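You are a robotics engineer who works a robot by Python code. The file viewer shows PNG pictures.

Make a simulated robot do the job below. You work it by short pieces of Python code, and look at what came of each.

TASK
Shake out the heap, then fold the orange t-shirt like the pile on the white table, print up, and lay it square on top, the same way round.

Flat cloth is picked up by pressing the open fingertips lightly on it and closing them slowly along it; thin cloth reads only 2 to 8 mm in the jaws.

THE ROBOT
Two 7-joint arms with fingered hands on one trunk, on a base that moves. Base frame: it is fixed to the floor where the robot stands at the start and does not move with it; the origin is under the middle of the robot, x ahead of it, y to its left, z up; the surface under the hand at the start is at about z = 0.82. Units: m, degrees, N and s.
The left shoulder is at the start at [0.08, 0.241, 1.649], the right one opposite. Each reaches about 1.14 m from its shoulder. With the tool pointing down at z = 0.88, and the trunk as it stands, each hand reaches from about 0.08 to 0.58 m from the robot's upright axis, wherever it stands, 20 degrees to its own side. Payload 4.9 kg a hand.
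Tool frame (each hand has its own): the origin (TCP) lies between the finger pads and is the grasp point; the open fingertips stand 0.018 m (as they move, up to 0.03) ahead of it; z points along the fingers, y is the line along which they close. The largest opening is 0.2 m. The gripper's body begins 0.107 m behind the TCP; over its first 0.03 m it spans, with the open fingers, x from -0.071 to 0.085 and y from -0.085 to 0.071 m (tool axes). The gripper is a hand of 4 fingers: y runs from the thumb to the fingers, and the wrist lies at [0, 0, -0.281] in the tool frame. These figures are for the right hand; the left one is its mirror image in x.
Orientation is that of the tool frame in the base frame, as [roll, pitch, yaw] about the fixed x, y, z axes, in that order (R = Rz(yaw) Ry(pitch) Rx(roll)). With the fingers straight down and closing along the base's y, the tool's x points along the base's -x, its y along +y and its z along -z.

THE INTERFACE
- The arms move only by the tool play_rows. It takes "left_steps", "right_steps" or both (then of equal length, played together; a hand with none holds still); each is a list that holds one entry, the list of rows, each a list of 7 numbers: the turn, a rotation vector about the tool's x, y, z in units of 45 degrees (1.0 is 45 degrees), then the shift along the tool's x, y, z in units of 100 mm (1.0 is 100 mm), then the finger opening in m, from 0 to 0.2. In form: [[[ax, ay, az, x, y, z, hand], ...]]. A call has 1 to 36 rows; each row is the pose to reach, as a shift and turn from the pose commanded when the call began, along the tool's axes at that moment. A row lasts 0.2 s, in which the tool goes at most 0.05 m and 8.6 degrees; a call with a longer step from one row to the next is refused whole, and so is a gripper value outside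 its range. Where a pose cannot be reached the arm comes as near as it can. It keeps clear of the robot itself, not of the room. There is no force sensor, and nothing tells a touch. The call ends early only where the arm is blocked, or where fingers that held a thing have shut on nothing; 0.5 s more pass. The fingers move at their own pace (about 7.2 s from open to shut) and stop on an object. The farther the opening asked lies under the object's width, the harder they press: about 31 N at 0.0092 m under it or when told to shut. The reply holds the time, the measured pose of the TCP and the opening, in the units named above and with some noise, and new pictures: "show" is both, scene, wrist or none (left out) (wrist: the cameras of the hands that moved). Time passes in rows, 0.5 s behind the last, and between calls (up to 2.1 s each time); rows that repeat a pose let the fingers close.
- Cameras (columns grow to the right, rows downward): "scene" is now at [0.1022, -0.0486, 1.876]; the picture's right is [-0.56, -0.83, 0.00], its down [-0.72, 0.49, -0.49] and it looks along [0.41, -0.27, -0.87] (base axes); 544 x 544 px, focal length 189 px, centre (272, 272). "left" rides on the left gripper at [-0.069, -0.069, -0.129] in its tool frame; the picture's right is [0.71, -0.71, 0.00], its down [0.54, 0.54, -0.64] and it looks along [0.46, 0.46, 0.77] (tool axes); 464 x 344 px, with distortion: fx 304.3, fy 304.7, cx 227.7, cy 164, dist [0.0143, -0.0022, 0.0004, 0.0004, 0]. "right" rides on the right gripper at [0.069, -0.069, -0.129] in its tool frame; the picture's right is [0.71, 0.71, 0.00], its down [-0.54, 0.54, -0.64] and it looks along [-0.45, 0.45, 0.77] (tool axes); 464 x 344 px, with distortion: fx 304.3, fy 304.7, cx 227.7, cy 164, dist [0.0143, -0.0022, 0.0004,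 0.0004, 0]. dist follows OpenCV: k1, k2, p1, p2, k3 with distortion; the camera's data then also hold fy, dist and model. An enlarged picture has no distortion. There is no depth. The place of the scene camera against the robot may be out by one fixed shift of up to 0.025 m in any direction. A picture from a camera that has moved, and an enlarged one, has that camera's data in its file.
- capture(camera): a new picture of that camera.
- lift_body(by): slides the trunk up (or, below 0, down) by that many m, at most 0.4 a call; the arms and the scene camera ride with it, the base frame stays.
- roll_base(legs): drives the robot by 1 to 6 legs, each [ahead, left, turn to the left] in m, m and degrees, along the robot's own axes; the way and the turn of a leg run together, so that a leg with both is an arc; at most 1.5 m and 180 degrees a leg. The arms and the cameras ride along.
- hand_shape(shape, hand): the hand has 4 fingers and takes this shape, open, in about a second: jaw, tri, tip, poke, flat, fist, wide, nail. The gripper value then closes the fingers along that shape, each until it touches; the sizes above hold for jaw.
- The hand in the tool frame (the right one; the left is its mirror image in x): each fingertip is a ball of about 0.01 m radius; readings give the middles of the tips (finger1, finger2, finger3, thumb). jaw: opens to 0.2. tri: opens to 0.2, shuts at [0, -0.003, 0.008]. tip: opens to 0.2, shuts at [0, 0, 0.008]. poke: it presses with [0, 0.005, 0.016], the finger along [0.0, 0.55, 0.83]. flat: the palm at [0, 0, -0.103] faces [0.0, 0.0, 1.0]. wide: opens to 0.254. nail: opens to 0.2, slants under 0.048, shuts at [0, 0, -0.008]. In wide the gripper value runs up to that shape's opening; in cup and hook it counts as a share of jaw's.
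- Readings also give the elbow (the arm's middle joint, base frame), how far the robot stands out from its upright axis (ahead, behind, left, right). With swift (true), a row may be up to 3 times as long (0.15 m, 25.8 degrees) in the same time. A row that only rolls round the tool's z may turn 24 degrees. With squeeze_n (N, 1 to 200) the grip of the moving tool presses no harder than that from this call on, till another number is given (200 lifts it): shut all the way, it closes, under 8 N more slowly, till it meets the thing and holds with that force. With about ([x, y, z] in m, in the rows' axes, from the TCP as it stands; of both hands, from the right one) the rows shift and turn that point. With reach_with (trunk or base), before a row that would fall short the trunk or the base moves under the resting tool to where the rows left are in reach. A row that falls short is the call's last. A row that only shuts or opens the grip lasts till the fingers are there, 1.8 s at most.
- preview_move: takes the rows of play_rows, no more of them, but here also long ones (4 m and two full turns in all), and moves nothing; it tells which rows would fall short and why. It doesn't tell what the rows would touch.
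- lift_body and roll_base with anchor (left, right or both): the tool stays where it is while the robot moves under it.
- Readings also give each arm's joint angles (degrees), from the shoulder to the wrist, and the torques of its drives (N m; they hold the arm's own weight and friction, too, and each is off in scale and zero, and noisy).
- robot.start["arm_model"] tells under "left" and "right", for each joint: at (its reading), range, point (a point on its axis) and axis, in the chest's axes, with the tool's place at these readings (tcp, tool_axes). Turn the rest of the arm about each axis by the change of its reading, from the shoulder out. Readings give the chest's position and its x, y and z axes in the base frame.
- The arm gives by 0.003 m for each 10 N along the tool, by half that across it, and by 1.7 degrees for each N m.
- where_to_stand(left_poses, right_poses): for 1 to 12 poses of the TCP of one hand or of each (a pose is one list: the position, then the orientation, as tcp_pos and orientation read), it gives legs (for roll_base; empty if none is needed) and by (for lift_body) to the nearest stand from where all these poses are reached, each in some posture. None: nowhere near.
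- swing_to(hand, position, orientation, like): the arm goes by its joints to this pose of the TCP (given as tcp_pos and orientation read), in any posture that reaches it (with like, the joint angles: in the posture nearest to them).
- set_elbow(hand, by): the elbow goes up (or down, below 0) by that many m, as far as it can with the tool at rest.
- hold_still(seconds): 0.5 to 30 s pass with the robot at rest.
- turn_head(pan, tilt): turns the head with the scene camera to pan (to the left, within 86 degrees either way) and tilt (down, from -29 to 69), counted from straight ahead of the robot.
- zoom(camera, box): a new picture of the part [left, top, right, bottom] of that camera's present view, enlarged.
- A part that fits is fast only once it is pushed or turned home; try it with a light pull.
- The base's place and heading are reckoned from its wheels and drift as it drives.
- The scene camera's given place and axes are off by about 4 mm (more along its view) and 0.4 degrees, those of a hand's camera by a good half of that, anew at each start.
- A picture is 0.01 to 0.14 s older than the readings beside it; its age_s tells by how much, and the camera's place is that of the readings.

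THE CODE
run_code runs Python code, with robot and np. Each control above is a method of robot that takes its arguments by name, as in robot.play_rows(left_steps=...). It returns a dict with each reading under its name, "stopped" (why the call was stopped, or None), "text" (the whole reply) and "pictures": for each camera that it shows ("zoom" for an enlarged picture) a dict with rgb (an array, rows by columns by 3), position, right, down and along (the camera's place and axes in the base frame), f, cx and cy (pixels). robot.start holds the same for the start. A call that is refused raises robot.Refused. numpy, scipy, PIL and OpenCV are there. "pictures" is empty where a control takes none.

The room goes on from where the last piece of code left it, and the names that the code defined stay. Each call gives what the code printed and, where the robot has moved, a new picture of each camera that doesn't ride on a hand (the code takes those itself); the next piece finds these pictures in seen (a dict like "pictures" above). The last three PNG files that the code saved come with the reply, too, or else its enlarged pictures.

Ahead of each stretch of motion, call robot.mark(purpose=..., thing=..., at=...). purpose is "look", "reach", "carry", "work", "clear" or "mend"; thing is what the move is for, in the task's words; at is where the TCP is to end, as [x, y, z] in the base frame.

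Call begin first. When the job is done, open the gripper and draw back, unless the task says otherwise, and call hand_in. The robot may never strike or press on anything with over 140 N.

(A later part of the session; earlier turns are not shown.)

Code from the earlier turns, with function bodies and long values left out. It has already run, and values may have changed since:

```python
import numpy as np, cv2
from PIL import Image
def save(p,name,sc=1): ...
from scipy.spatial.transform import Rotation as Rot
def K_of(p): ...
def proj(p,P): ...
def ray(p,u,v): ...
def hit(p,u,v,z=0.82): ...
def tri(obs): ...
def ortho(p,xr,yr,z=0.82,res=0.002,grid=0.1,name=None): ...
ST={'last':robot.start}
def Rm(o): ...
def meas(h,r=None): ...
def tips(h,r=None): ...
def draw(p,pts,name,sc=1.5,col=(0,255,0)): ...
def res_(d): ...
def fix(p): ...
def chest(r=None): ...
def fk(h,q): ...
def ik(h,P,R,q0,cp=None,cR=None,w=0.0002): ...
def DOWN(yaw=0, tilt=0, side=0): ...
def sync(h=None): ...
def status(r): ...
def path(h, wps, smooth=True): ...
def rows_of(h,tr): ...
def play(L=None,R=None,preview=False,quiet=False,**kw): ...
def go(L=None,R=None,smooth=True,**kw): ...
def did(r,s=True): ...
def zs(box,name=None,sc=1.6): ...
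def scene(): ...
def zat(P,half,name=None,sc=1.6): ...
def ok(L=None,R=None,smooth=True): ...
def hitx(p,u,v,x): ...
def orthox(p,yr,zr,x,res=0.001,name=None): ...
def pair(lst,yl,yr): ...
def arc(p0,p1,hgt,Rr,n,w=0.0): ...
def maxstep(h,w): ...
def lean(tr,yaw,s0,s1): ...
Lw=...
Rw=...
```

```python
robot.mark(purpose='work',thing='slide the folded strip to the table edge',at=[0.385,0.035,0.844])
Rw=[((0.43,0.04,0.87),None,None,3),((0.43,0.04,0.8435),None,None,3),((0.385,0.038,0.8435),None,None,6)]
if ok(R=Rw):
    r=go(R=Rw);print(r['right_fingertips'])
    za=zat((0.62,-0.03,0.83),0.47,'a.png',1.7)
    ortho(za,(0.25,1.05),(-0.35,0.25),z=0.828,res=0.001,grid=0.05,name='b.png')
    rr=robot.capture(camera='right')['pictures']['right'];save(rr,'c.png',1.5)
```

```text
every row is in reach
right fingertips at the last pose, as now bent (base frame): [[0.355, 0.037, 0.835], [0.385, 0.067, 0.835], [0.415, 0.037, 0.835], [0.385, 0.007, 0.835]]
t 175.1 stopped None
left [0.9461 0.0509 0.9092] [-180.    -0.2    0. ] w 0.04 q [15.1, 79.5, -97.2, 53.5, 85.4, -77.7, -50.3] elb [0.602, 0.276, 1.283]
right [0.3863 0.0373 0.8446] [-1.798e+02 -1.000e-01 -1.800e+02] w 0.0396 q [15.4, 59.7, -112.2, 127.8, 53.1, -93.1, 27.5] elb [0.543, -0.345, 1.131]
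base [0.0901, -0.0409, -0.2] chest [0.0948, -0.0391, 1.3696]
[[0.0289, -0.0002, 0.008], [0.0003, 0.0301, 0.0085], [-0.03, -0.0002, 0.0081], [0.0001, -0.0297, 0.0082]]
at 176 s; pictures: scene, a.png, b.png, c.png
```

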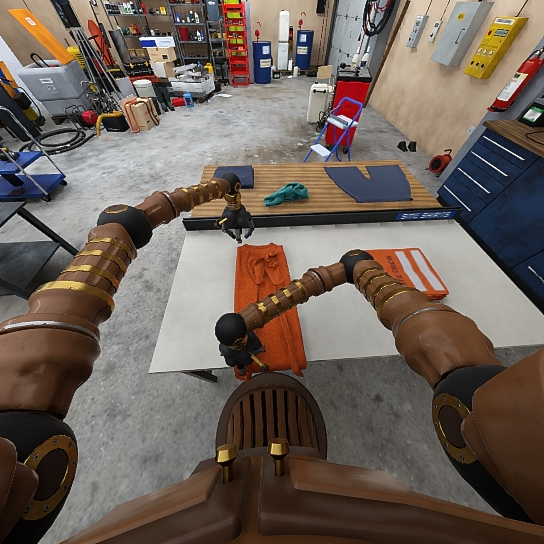

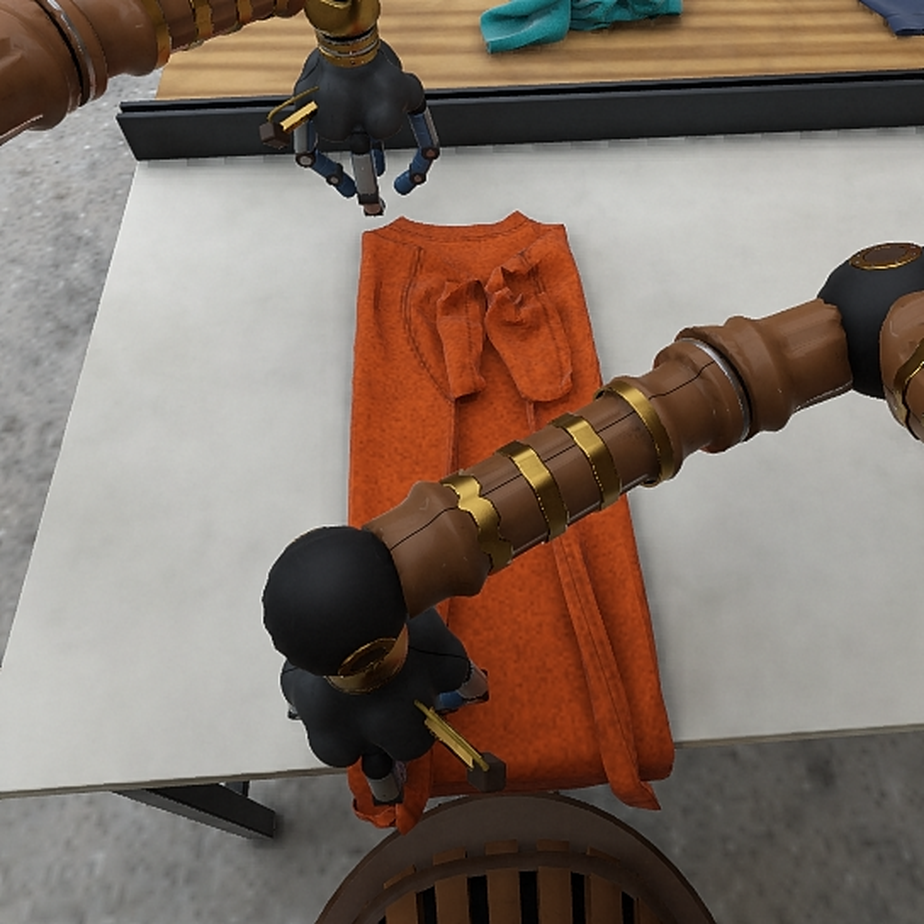

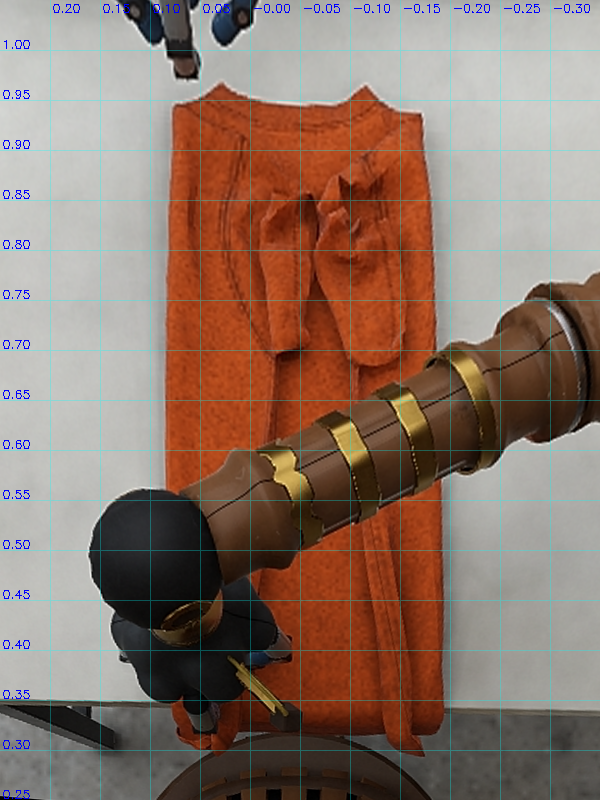

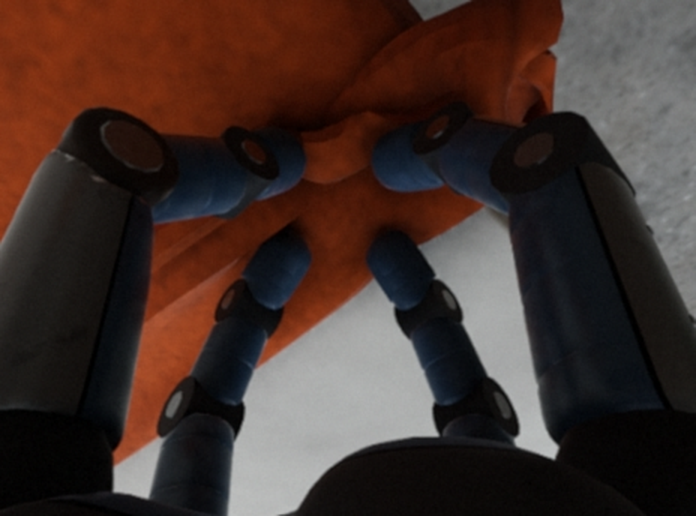

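```python
robot.mark(purpose='reach',thing='shoulders of the orange t-shirt',at=[0.92,-0.156,0.895])
Rw=[((0.39,0.035,0.90),None,0.042,3),((0.60,-0.15,0.93),None,None,8),((0.919,-0.156,0.895),None,None,10)]
Lw=[(None,None,None,11),((0.927,0.062,0.895),None,0.043,10)]
print(maxstep('left',Lw),maxstep('right',Rw))
if ok(Lw,Rw):
    r=go(Lw,Rw)
    za=zat((0.58,-0.04,0.83),0.40,'a.png',1.7)
    zh_=zat((0.34,-0.05,0.82),0.17,'b.png',1.7)
    rl=robot.capture(camera='left')['pictures']['left'];rr=robot.capture(camera='right')['pictures']['right']
    draw(rl,[(0.927,0.062,0.83)],'l.png',1.5);draw(rr,[(0.919,-0.156,0.83)],'r.png',1.5)
    save(np.hstack([np.array(Image.open('l.png')),np.array(Image.open('r.png'))]),'c.png')
    import os;os.remove('l.png');os.remove('r.png')
```

```text
0.0037594527418718733 0.04683792061078951
every row is in reach
left fingertips at the last pose, as now bent (base frame): [[0.898, 0.061, 0.886], [0.928, 0.031, 0.886], [0.958, 0.061, 0.886], [0.928, 0.091, 0.886]]
right fingertips at the last pose, as now bent (base frame): [[0.889, -0.157, 0.886], [0.919, -0.127, 0.886], [0.949, -0.157, 0.886], [0.919, -0.187, 0.886]]
t 180.5 stopped None
left [0.9282 0.0611 0.8938] [-180.    -0.2    0. ] w 0.0419 q [18.6, 78.7, -98.4, 59.6, 83.9, -76.8, -47.4] elb [0.596, 0.302, 1.276]
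right [ 0.9199 -0.1574  0.894 ] [180.   -0.5 180. ] w 0.042 q [21.2, 76.3, -94.4, 61.9, 80.0, -79.9, -47.9] elb [0.587, -0.399, 1.261]
base [0.0901, -0.0409, -0.2] chest [0.0971, -0.0391, 1.3693]
at 180 s; pictures: scene, a.png, b.png, c.png
```

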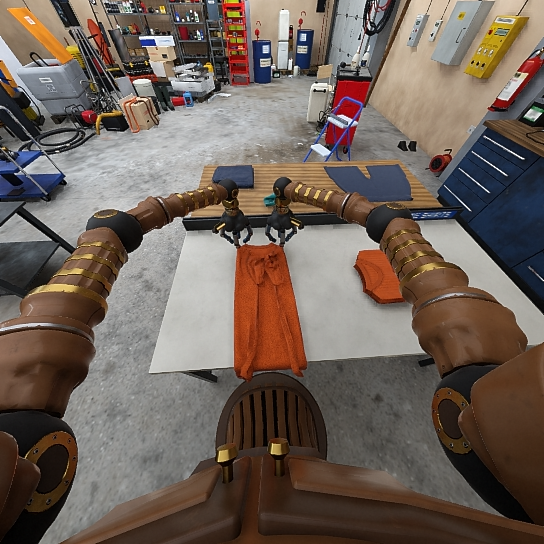

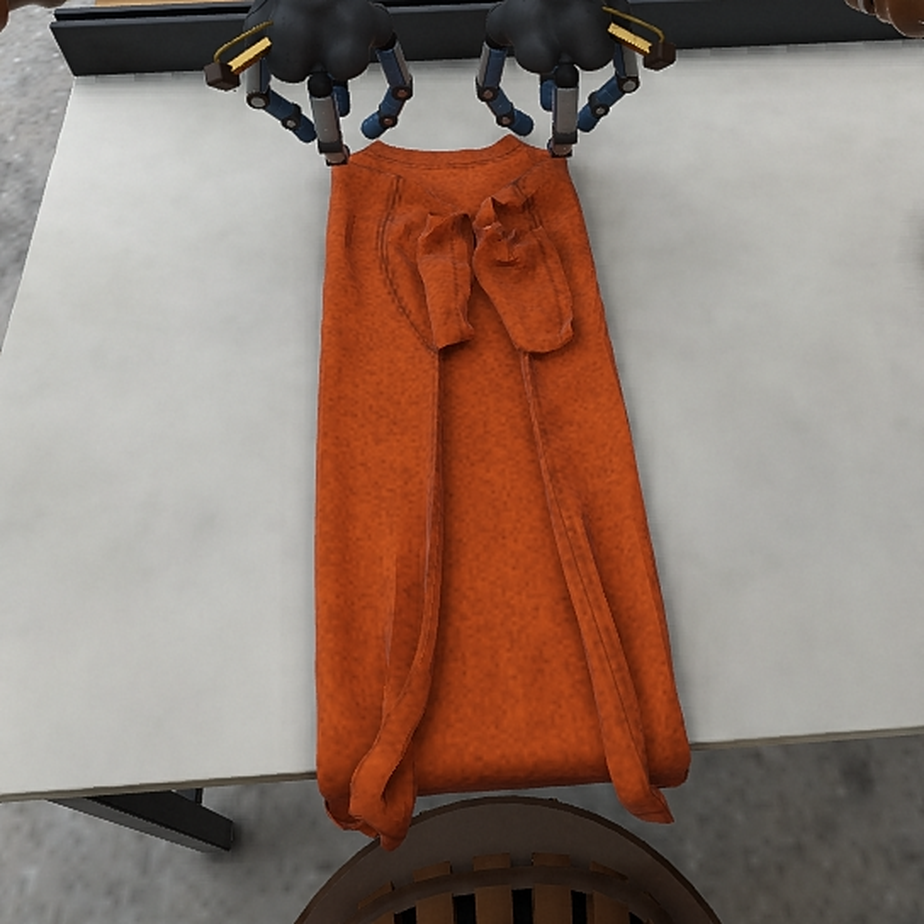

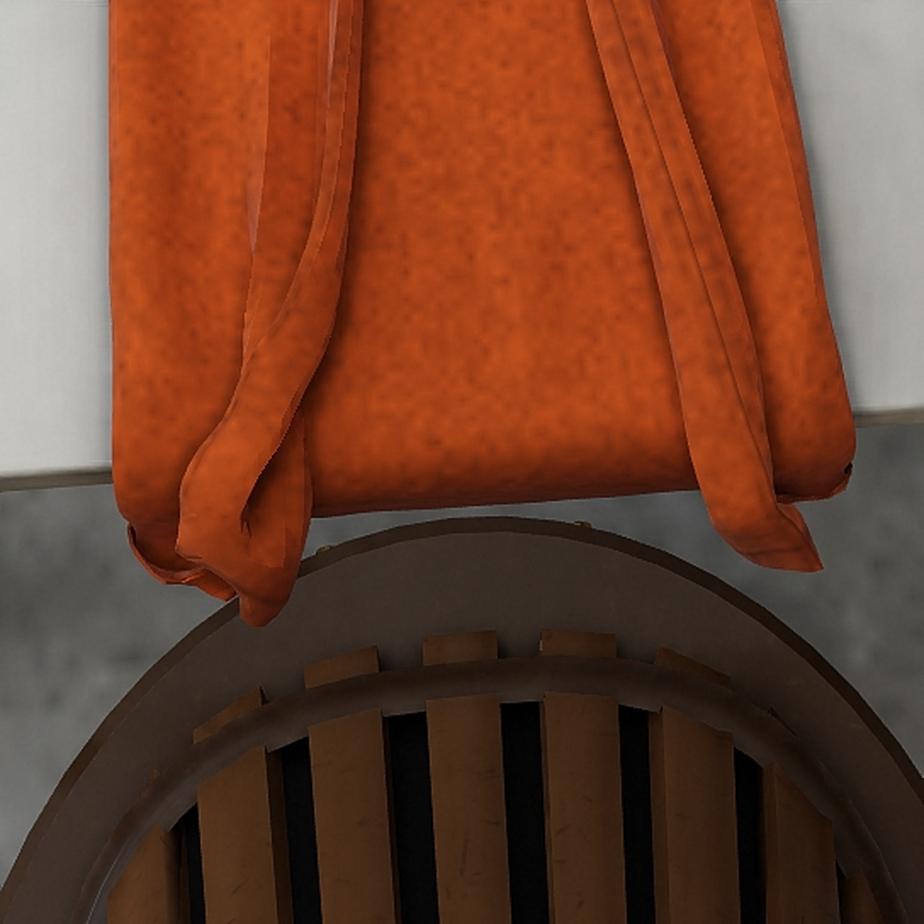

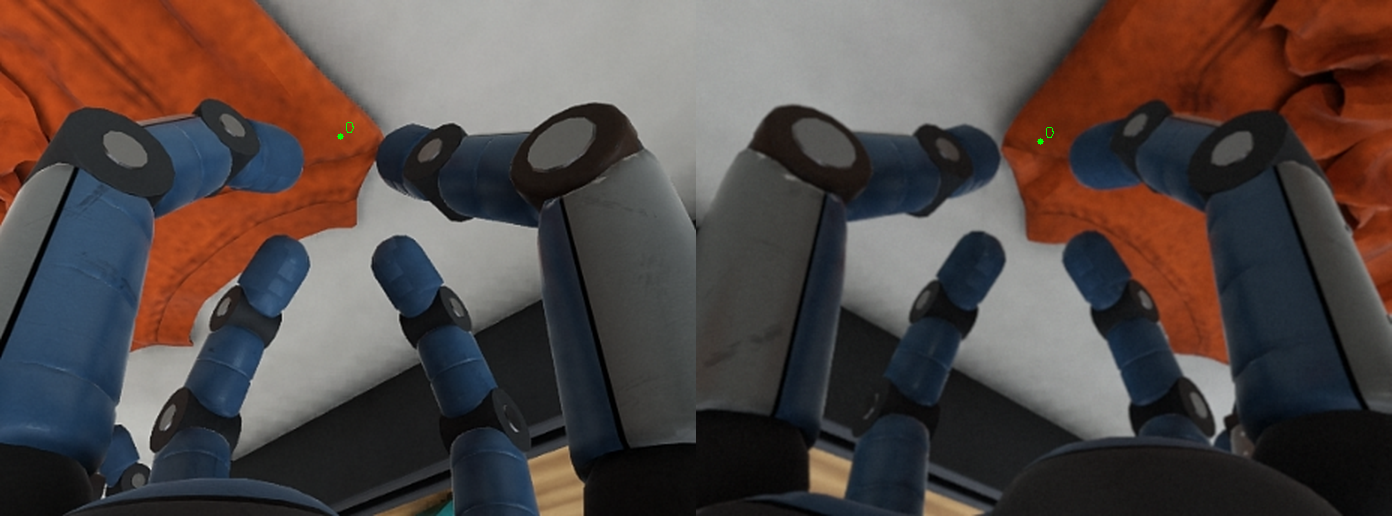

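```python
robot.mark(purpose='reach',thing='shoulders of the orange t-shirt',at=[0.919,-0.156,0.842])
r=go([((0.926,0.061,0.8415),None,None,4),(None,None,0.0,2)],[((0.919,-0.155,0.8415),None,None,4),(None,None,0.0,2)])
print(r['left_fingertips'],r['right_fingertips'])
robot.mark(purpose='work',thing='fold the orange t-shirt in half',at=[0.935,-0.157,0.885])
Lw=[((0.941,0.063,0.885),DOWN(180,10),None,5)];Rw=[((0.935,-0.157,0.885),DOWN(0,10),None,5)]
if ok(Lw,Rw):
    r=go(Lw,Rw);print(r['left_fingertips'],r['right_fingertips'])
    za=zat((0.58,-0.04,0.83),0.40,'a.png',1.7)
    zh_=zat((0.34,-0.05,0.82),0.17,'b.png',1.7)
    rl=robot.capture(camera='left')['pictures']['left'];rr=robot.capture(camera='right')['pictures']['right']
    save(np.hstack([rl['rgb'],rr['rgb']]),'c.png',1.4)
```

```text
t 183.8 stopped None
left [0.9275 0.059  0.8429] [-180.    0.    0.] w 0.0 q [16.2, 75.3, -99.8, 54.2, 83.3, -73.3, -49.7] elb [0.593, 0.282, 1.249]
right [ 0.9209 -0.1554  0.8425] [179.9   0.  180. ] w 0.0029 q [19.3, 72.5, -94.8, 57.2, 77.4, -76.4, -49.9] elb [0.583, -0.382, 1.231]
base [0.0901, -0.0409, -0.2] chest [0.0953, -0.0397, 1.3692]
[[-0.0129, 0.0, 0.0085], [0.0022, 0.0121, 0.0095], [0.0122, 0.0015, 0.0089], [-0.0002, -0.0085, 0.0092]] [[0.0133, -0.002, 0.0054], [0.0006, 0.0115, 0.0079], [-0.0127, 0.0022, 0.0099], [0.0, -0.0113, 0.009]]
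every row is in reach
left fingertips at the last pose, as now bent (base frame): [[0.93, 0.062, 0.874], [0.945, 0.05, 0.875], [0.955, 0.06, 0.878], [0.943, 0.071, 0.875]]
right fingertips at the last pose, as now bent (base frame): [[0.923, -0.16, 0.877], [0.936, -0.147, 0.876], [0.95, -0.156, 0.877], [0.937, -0.169, 0.875]]
t 185.7 stopped None
left [0.9413 0.0614 0.8845] [-1.799e+02 -9.800e+00 -1.000e-01] w 0.0 q [22.2, 78.6, -100.9, 68.1, 75.1, -69.1, -39.8] elb [0.588, 0.329, 1.272]
right [ 0.9353 -0.1583  0.884 ] [ 179.7    9.9 -179.9] w 0.0025 q [25.3, 75.5, -96.7, 70.5, 70.8, -72.0, -41.0] elb [0.576, -0.428, 1.252]
base [0.0901, -0.0409, -0.2] chest [0.0963, -0.0398, 1.3682]
[[-0.012, -0.0008, 0.0081], [0.0019, 0.0108, 0.0094], [0.0113, 0.002, 0.0091], [-0.0002, -0.0085, 0.0092]] [[0.0121, -0.0027, 0.0053], [0.0003, 0.0098, 0.0084], [-0.0114, 0.0035, 0.0094], [-0.0003, -0.0093, 0.0074]]
at 187 s; pictures: scene, a.png, b.png, c.png
```

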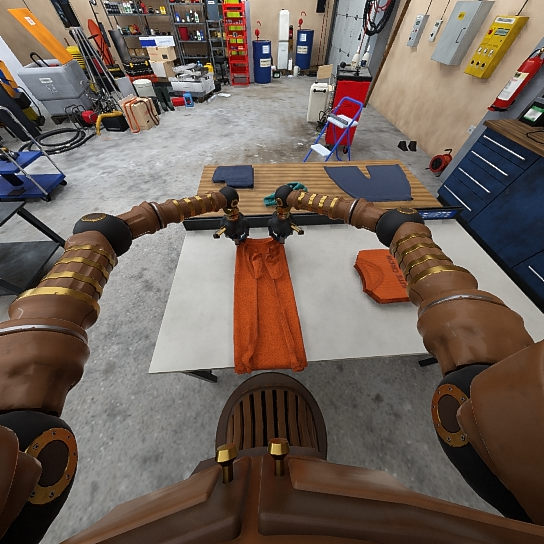

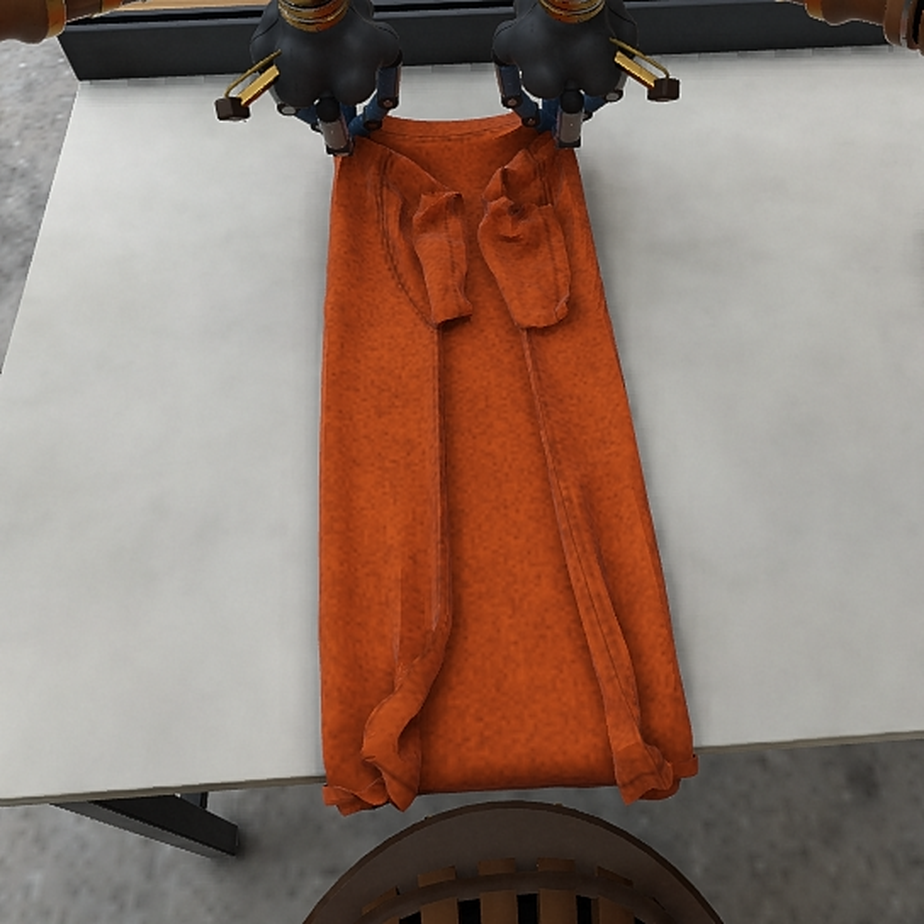

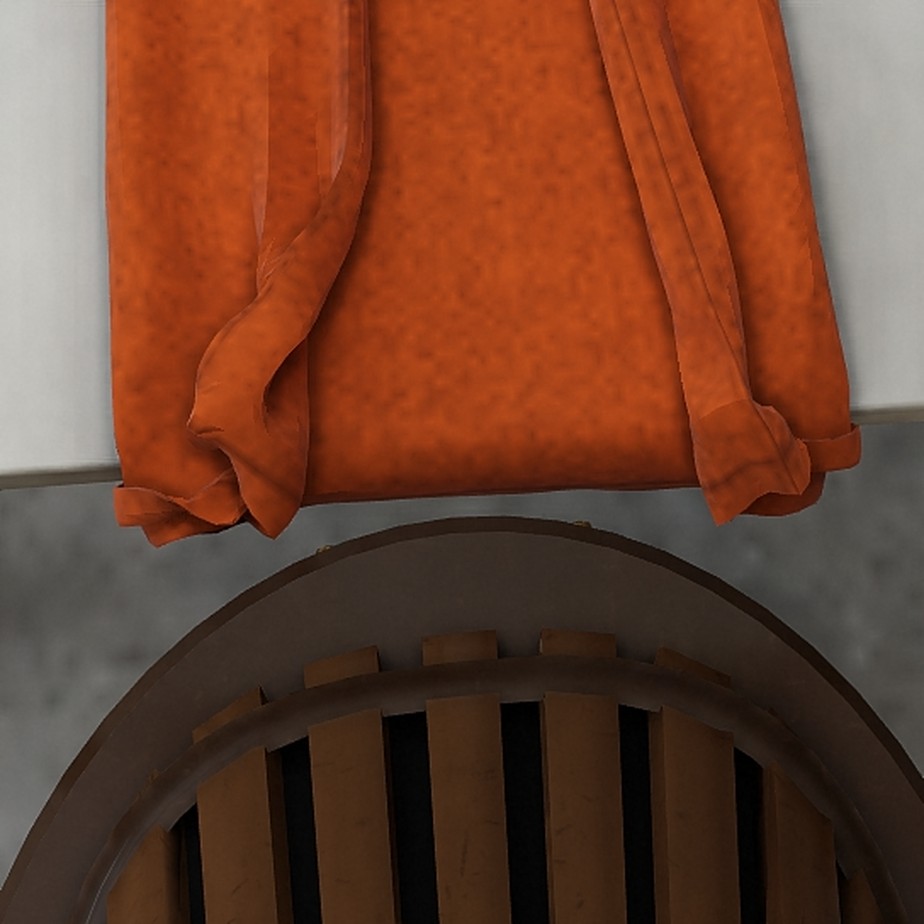

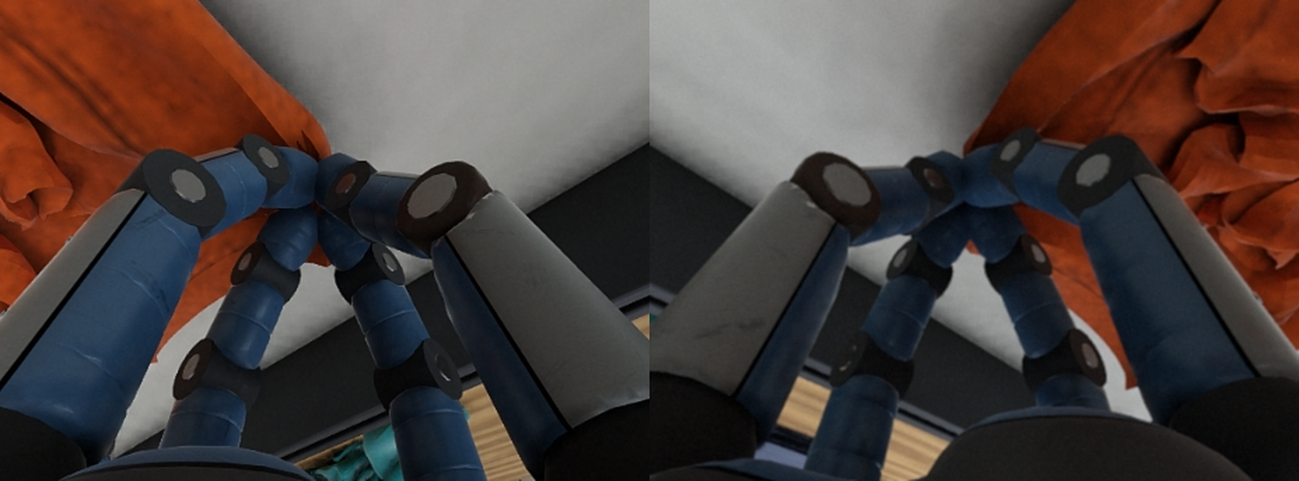

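```python
robot.mark(purpose='work',thing='fold the orange t-shirt in half',at=[0.335,0.058,0.87])
lst=[(0.905,0.955,20,4),(0.80,0.985,38,5),(0.665,0.945,55,6)]
Lw=[((x+0.003,0.060,z),DOWN(180,t),None,n) for x,z,t,n in lst];Rw=[((x-0.003,-0.161,z),DOWN(0,t),None,n) for x,z,t,n in lst]
if ok(Lw,Rw):
    r=go(Lw,Rw)
    za=zat((0.62,-0.04,0.85),0.33,'a.png',1.5)
    r=did(robot.roll_base(legs=[[-0.28,0,0]]))
    za=zat((0.45,-0.04,0.85),0.28,'b.png',1.7)
    rl=robot.capture(camera='left')['pictures']['left'];rr=robot.capture(camera='right')['pictures']['right']
    save(np.hstack([rl['rgb'],rr['rgb']]),'c.png',1.4)
```

```text
every row is in reach
left fingertips at the last pose, as now bent (base frame): [[0.668, 0.06, 0.93], [0.677, 0.048, 0.941], [0.682, 0.057, 0.948], [0.676, 0.068, 0.939]]
right fingertips at the last pose, as now bent (base frame): [[0.659, -0.165, 0.932], [0.668, -0.152, 0.939], [0.676, -0.158, 0.948], [0.669, -0.172, 0.94]]
t 190.2 stopped None
left [0.6688 0.0583 0.9443] [-179.6  -54.8   -0.5] w 0.0 q [39.0, 75.5, -128.8, 136.0, -0.8, -95.5, 21.0] elb [0.52, 0.444, 1.233]
right [ 0.6624 -0.1617  0.9444] [-179.8   55.  -179.8] w 0.0023 q [47.8, 70.3, -128.6, 137.8, -6.0, -93.4, 12.5] elb [0.469, -0.565, 1.195]
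base [0.0901, -0.0409, -0.2] chest [0.0935, -0.0399, 1.3695]
t 193.2 stopped None
left [0.3899 0.0554 0.9446] [-179.6  -54.8   -0.9] w 0.0 q [39.0, 75.5, -128.7, 136.0, -0.7, -95.5, 21.0] elb [0.244, 0.443, 1.233]
right [ 0.3814 -0.1648  0.9448] [-179.7   54.9  179.8] w 0.0023 q [47.9, 70.3, -128.6, 137.8, -5.9, -93.5, 12.5] elb [0.185, -0.566, 1.195]
base [-0.1907, -0.0409, -0.6] chest [-0.1866, -0.0384, 1.3695]
at 194 s; pictures: scene, a.png, b.png, c.png
```

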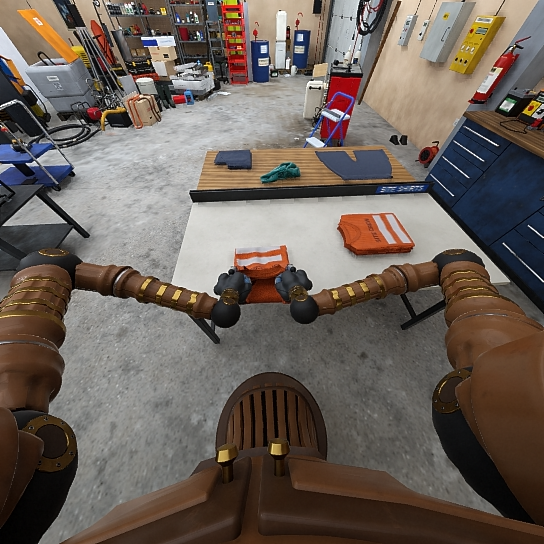

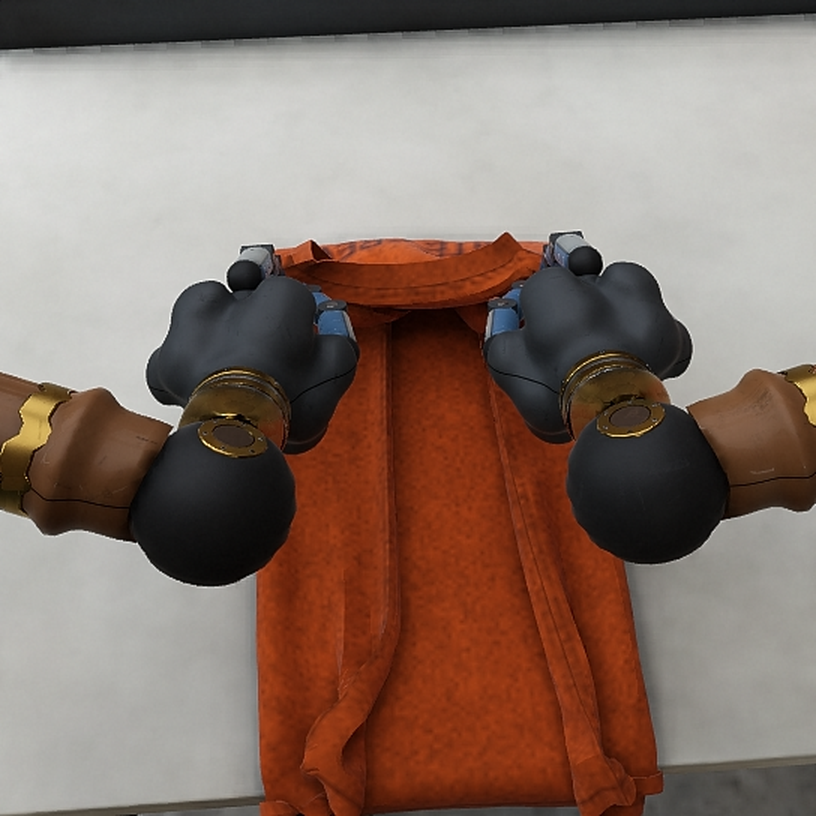

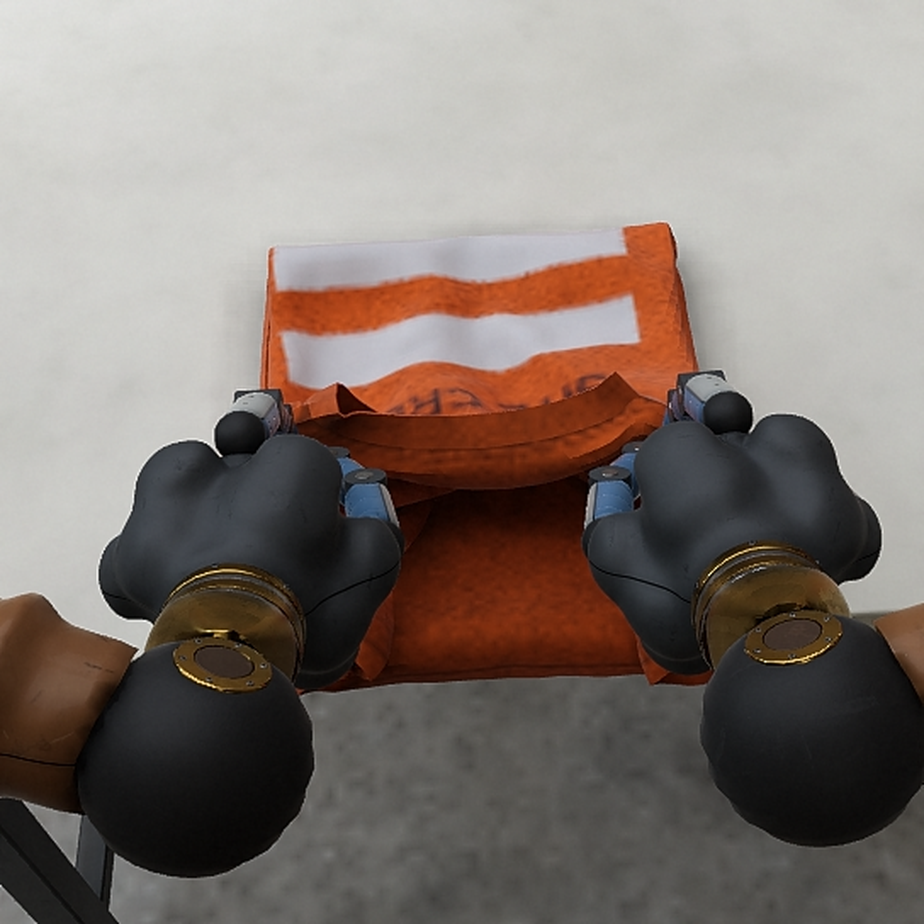

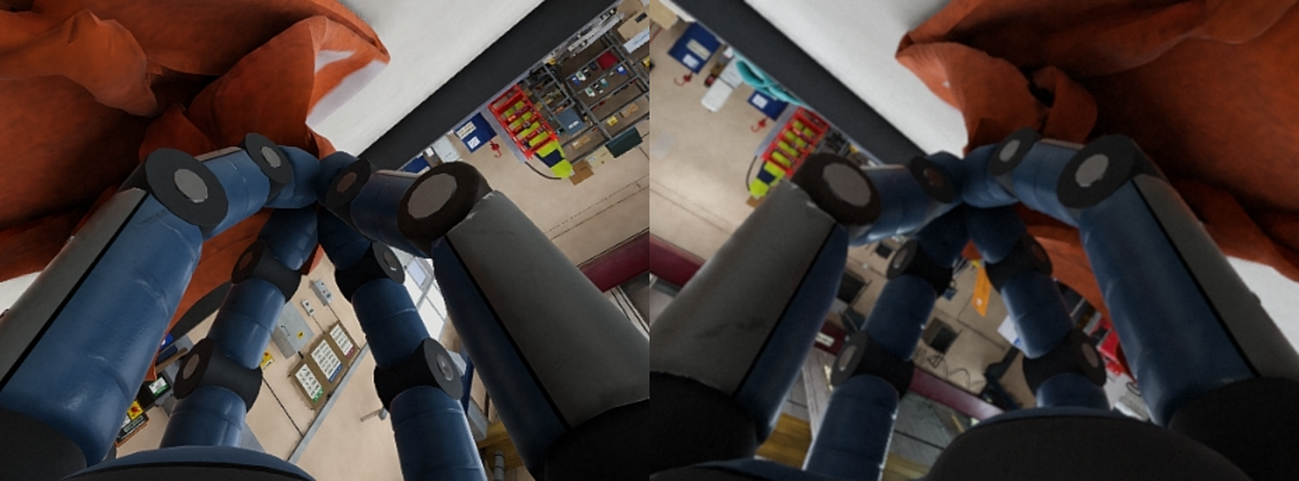

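```python
robot.mark(purpose='work',thing='fold the orange t-shirt in half',at=[0.337,0.060,0.872])
Lw=[((0.337,0.060,0.872),DOWN(180,78),None,7)];Rw=[((0.330,-0.164,0.872),DOWN(0,78),None,7)]
if ok(Lw,Rw):
    r=go(Lw,Rw)
    za=zat((0.45,-0.04,0.85),0.24,'a.png',1.7)
    ortho(za,(0.22,0.72),(-0.28,0.18),z=0.845,res=0.0006,grid=0.05,name='b.png')
    rl=robot.capture(camera='left')['pictures']['left'];rr=robot.capture(camera='right')['pictures']['right']
    save(np.hstack([rl['rgb'],rr['rgb']]),'c.png',1.4)
```

```text
left hand would fall short: row 7 (row 7: joint 3 at its end (1 is at the shoulder); short by 0.005 m and 1.0 degrees; another posture of the arm reaches the last pose; with reach_with the robot looks for a place from which the rows are in reach)
right hand would fall short: row 6, 7 (row 6: joint 3 at its end (1 is at the shoulder); short by 0.005 m and 1.0 degrees; another posture of the arm reaches the last pose; with reach_with the robot looks for a place from which the rows are in reach)
left fingertips at the last pose, as now bent (base frame): [[0.342, 0.063, 0.858], [0.346, 0.05, 0.871], [0.348, 0.06, 0.88], [0.346, 0.071, 0.87]]
right fingertips at the last pose, as now bent (base frame): [[0.333, -0.167, 0.86], [0.338, -0.155, 0.869], [0.341, -0.16, 0.88], [0.338, -0.174, 0.87]]
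at 194 s; pictures: scene
```

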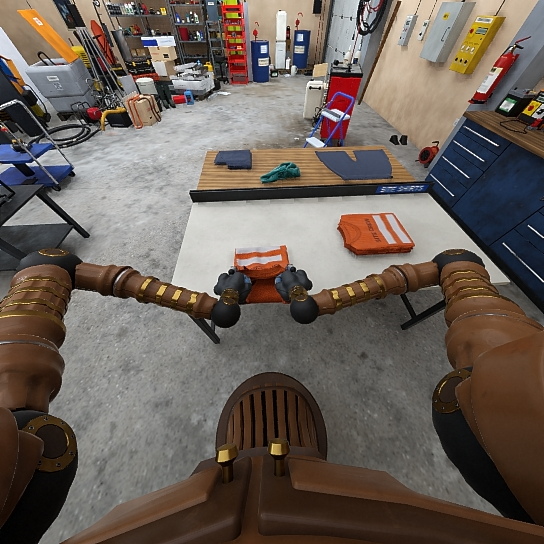

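```python
def FLAT(h,tilt=90,roll=45,toe=0,head=0):
    # hand tilted forward, rolled so that its camera is on the outer side, toed in, then turned by head about z
    sg=1 if h=='left' else -1
    base=DOWN(180 if h=='left' else 0,tilt)
    return Rot.from_euler('z',head-sg*toe,degrees=True)*base*Rot.from_euler('z',sg*roll,degrees=True)
for h,c in (('left',[-0.069,-0.069,-0.129]),('right',[0.069,-0.069,-0.129])):
    print(h,np.round(FLAT(h).apply(c),3),np.round(FLAT(h,toe=10).apply([0,0,1]),2))
qL=np.array(ST['last']['left_joint angles']);qR=np.array(ST['last']['right_joint angles'])
for bx in (-0.25,-0.32,-0.38):
  for cz in (1.37,):
    cp=np.array([bx+0.004,-0.04,cz])
    print(bx,cz,ik('right',(0.33,-0.164,0.872),DOWN(0,78),qR,cp))
    print('    ',ik('right',(0.26,-0.145,0.83),FLAT('right',90,45,10),qR,cp))
    print('    ',ik('right',(0.32,-0.145,0.83),FLAT('right',90,45,10),qR,cp))
```

```text
left [-0.129  0.098  0.   ] [ 0.98 -0.17 -0.  ]
right [-0.129 -0.098  0.   ] [ 0.98  0.17 -0.  ]
-0.25 1.37 (array([  46.5,   60.1, -145. ,  119. ,  -42.1,  -95. ,   24.2]), 0.0, array([ 0.101, -0.53 ,  1.12 ]))
     (array([  51.7,   44.7, -145. ,  106.2,  -62.8,  -88.4,  -24.2]), 0.0772, array([ 0.028, -0.491,  1.031]))
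     (array([  66.8,   43.7, -145. ,  104. ,  -72.7,  -69. ,  -21.5]), 0.0293, array([-0.037, -0.53 ,  1.025]))
-0.32 1.37 (array([  41.2,   64.5, -140. ,  113.2,  -35.1,  -90.3,   28.7]), 0.0, array([ 0.07 , -0.515,  1.151]))
     (array([  68.3,   43.6, -145. ,  103.7,  -74. ,  -67.1,  -20.9]), 0.0204, array([-0.114, -0.533,  1.025]))
     (array([  45.3,   56.2, -145. ,   99.9,  -59.4,  -82.5,   -9.4]), 0.0, array([ 0.024, -0.512,  1.095]))
-0.38 1.37 (array([  39.7,   65.5, -135.3,  107.1,  -32.1,  -83.6,   29.3]), 0.0, array([ 0.021, -0.507,  1.161]))
     (array([  45.3,   56.2, -145. ,   99.9,  -59.4,  -82.5,   -9.4]), 0.0, array([-0.036, -0.512,  1.095]))
     (array([  33.9,   62.9, -145. ,   94.1,  -49.2,  -85.2,   -0.7]), 0.0, array([ 0.03 , -0.471,  1.138]))
at 194 s; pictures: none, as the robot has not moved
```

```python
for bx in (-0.26,-0.34):
  for cz in (1.30,1.22):
    cp=np.array([bx+0.004,-0.04,cz])
    print(bx,cz,ik('right',(0.33,-0.164,0.872),DOWN(0,78),qR,cp))
    print('    ',ik('right',(0.26,-0.145,0.83),FLAT('right',90,45,10),qR,cp))
    print('    ',ik('right',(0.32,-0.145,0.83),FLAT('right',90,45,10),qR,cp))
    print('   hang ',ik('right',(0.45,-0.145,1.27),FLAT('right',45,45,10),qR,cp))
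```

```text
-0.26 1.3 (array([  43.8,   67.3, -141.4,  127.7,  -35.8,  -99.3,   22.6]), 0.0, array([ 0.126, -0.536,  1.1  ]))
     (array([  57.2,   51. , -145. ,  119.6,  -60.7,  -85.2,  -31.1]), 0.0574, array([ 0.016, -0.539,  0.995]))
     (array([  68.9,   49.1, -145. ,  115.6,  -68.7,  -69.5,  -27.9]), 0.0088, array([-0.045, -0.564,  0.984]))
   hang  (array([ 46.8,  98.5, -71.2, 124.1,  65.9, -83.8, -66.3]), 0.0, array([ 0.148, -0.571,  1.382]))
-0.26 1.22 (array([  45.4,   71.7, -135.2,  137.3,  -31. , -101.6,   16.5]), 0.0, array([ 0.131, -0.552,  1.054]))
     (array([  60.1,   56.7, -145. ,  131.8,  -59.2,  -85.9,  -36.7]), 0.0341, array([ 0.017, -0.574,  0.949]))
     (array([  51. ,   65.3, -145. ,  127. ,  -56.2,  -89.7,  -24.8]), 0.0, array([ 0.084, -0.568,  1.005]))
   hang  (array([ 43.7,  99.4, -61.5, 118.6,  71.2, -91.3, -71.6]), 0.0, array([ 0.16 , -0.553,  1.315]))
-0.34 1.3 (array([  43.1,   69.2, -134.4,  120.3,  -30.5,  -89.8,   23.3]), 0.0, array([ 0.057, -0.535,  1.117]))
     (array([  56.2,   56.3, -145. ,  114.2,  -62.9,  -79.9,  -21.2]), 0.0, array([-0.045, -0.558,  1.026]))
     (array([  38.6,   67.4, -145. ,  109. ,  -49.3,  -89.3,   -8.7]), 0.0, array([ 0.066, -0.508,  1.1  ]))
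   hang  (array([ 43. ,  98.2, -74.2, 111.8,  64.7, -78.8, -73.7]), 0.0, array([ 0.088, -0.548,  1.378]))
-0.34 1.22 (array([  45. ,   73.8, -128.3,  129.2,  -24.9,  -91.7,   17.5]), 0.0, array([ 0.06 , -0.553,  1.073]))
     (array([  44.2,   70.2, -145. ,  125.4,  -51.1,  -94. ,  -19.1]), 0.0, array([ 0.049, -0.546,  1.039]))
     (array([  34.4,   78.5, -144.9,  119.9,  -41. ,  -95.8,   -8. ]), 0.0, array([ 0.108, -0.501,  1.101]))
   hang  (array([ 40.2,  99.6, -65.4, 106.6,  68.8, -85.9, -79. ]), 0.0, array([ 0.097, -0.531,  1.315]))
at 194 s; pictures: none, as the robot has not moved
```

```python
robot.mark(purpose='work',thing='fold the orange t-shirt in half',at=[0.337,0.060,0.872])
r=did(robot.roll_base(legs=[[-0.18,0,0]],anchor='both'))
Lw=[((0.337,0.060,0.872),DOWN(180,78),None,7)];Rw=[((0.330,-0.164,0.872),DOWN(0,78),None,7)]
if ok(Lw,Rw):
    r=go(Lw,Rw)
    za=zat((0.45,-0.04,0.85),0.24,'a.png',1.7)
    ortho(za,(0.22,0.72),(-0.28,0.18),z=0.845,res=0.0006,grid=0.05,name='b.png')
    rl=robot.capture(camera='left')['pictures']['left'];rr=robot.capture(camera='right')['pictures']['right']
    save(np.hstack([rl['rgb'],rr['rgb']]),'c.png',1.4)
```

```text
t 197.8 stopped None
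left [0.392  0.0534 0.9443] [-179.6  -54.8   -0.9] w 0.0 q [36.6, 79.9, -118.7, 114.4, 9.5, -74.0, 14.5] elb [0.087, 0.43, 1.272]
right [ 0.3838 -0.1663  0.9444] [-179.8   54.9  179.6] w 0.0023 q [42.9, 74.5, -115.8, 116.3, 6.4, -73.8, 7.1] elb [0.043, -0.545, 1.233]
base [-0.3702, -0.0323, -0.4] chest [-0.363, -0.0376, 1.3696]
every row is in reach
left fingertips at the last pose, as now bent (base frame): [[0.342, 0.063, 0.859], [0.346, 0.05, 0.871], [0.347, 0.06, 0.88], [0.346, 0.071, 0.87]]
right fingertips at the last pose, as now bent (base frame): [[0.333, -0.167, 0.86], [0.338, -0.155, 0.87], [0.341, -0.16, 0.88], [0.338, -0.174, 0.871]]
t 200.4 stopped None
left [0.3374 0.0612 0.8726] [-179.6  -77.7   -0.6] w 0.0 q [36.1, 66.0, -135.0, 107.9, -29.9, -87.3, 29.3] elb [0.052, 0.41, 1.16]
right [ 0.3293 -0.1638  0.8727] [-179.5   78.1 -179.3] w 0.0023 q [44.6, 61.1, -133.3, 109.1, -36.6, -81.5, 22.9] elb [-0.004, -0.526, 1.129]
base [-0.3701, -0.0323, -0.4] chest [-0.3639, -0.0374, 1.3692]
at 201 s; pictures: scene, a.png, b.png, c.png
```

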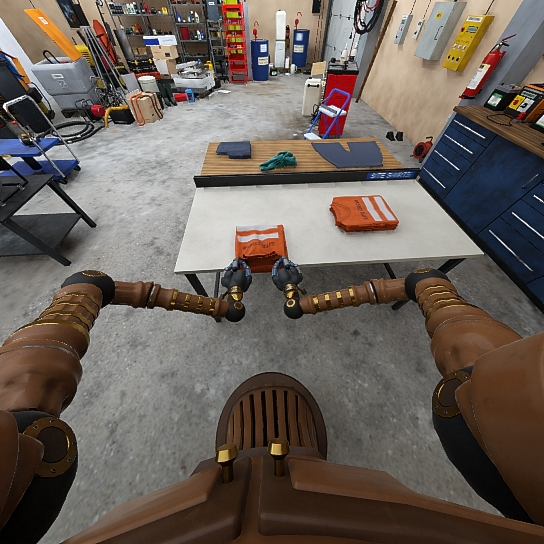

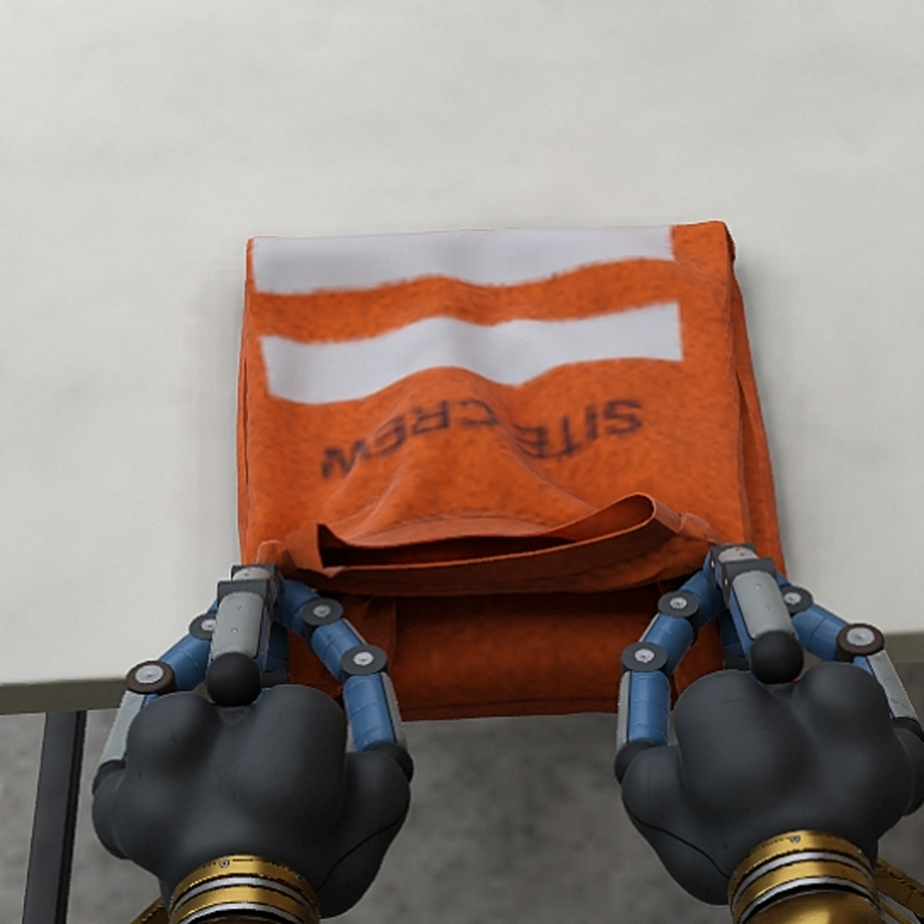

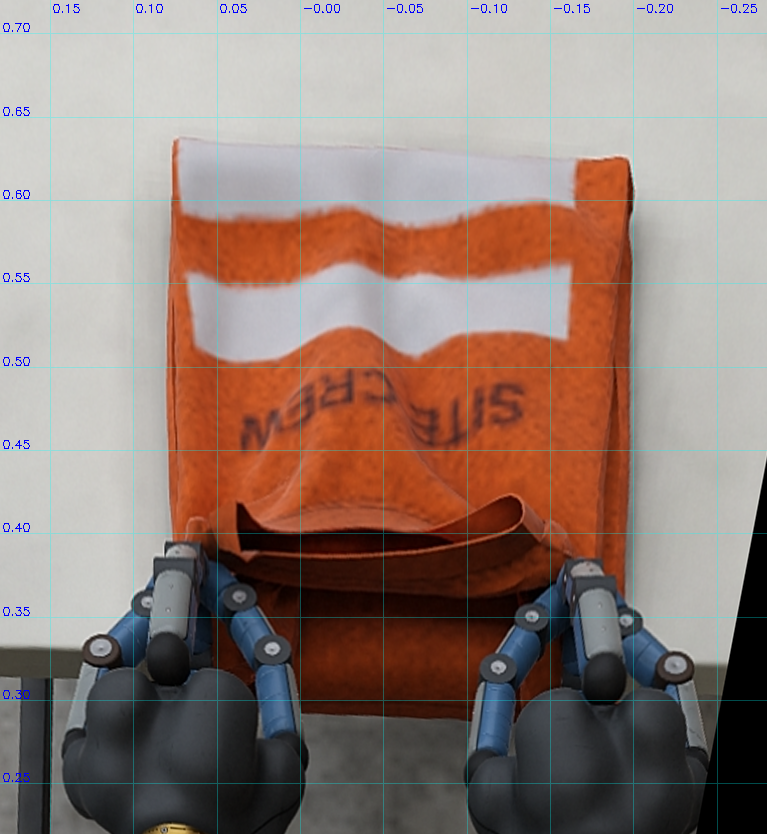

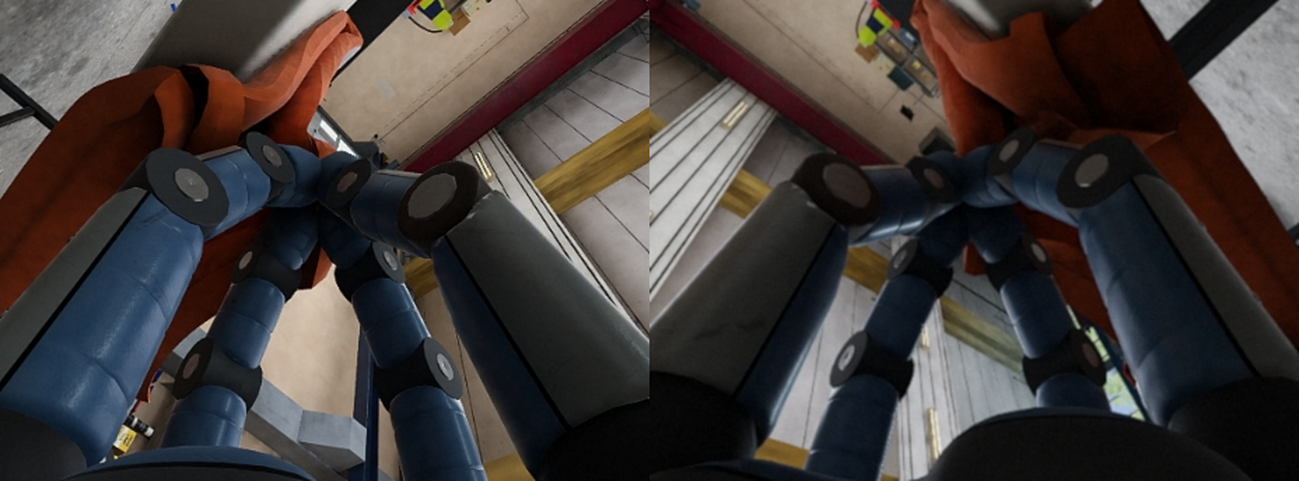

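```python
robot.mark(purpose='clear',thing='shoulders of the orange t-shirt',at=[0.245,0.045,0.875])
Lw=[(None,None,0.045,2),((0.265,0.062,0.872),None,0.085,4),((0.245,0.045,0.875),FLAT('left',88,45,10),None,7)]
Rw=[(None,None,0.045,2),((0.260,-0.166,0.872),None,0.085,4),((0.240,-0.155,0.875),FLAT('right',88,45,10),None,7)]
if ok(Lw,Rw):
    r=go(Lw,Rw)
    za=zat((0.45,-0.04,0.85),0.24,'a.png',1.7)
    ortho(za,(0.22,0.72),(-0.28,0.18),z=0.845,res=0.0006,grid=0.05,name='b.png')
    rl=robot.capture(camera='left')['pictures']['left'];rr=robot.capture(camera='right')['pictures']['right']
    save(np.hstack([rl['rgb'],rr['rgb']]),'c.png',1.6)
```

```text
every row is in reach
left fingertips at the last pose, as now bent (base frame): [[0.254, 0.054, 0.868], [0.252, 0.037, 0.868], [0.252, 0.037, 0.881], [0.256, 0.051, 0.882]]
right fingertips at the last pose, as now bent (base frame): [[0.246, -0.164, 0.87], [0.247, -0.148, 0.868], [0.247, -0.143, 0.879], [0.249, -0.16, 0.882]]
t 204.6 stopped None
left [0.2448 0.047  0.8749] [-92.8 -45.  -98. ] w 0.0848 q [40.3, 62.0, -146.5, 111.0, -52.1, -91.7, -13.5] elb [0.018, 0.428, 1.129]
right [ 0.2398 -0.1553  0.8748] [-92.7  44.9 -82. ] w 0.0855 q [48.8, 60.4, -146.9, 111.9, -57.8, -84.9, -15.7] elb [-0.032, -0.546, 1.119]
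base [-0.3701, -0.0323, -0.4] chest [-0.3646, -0.0378, 1.3696]
at 205 s; pictures: scene, a.png, b.png, c.png
```

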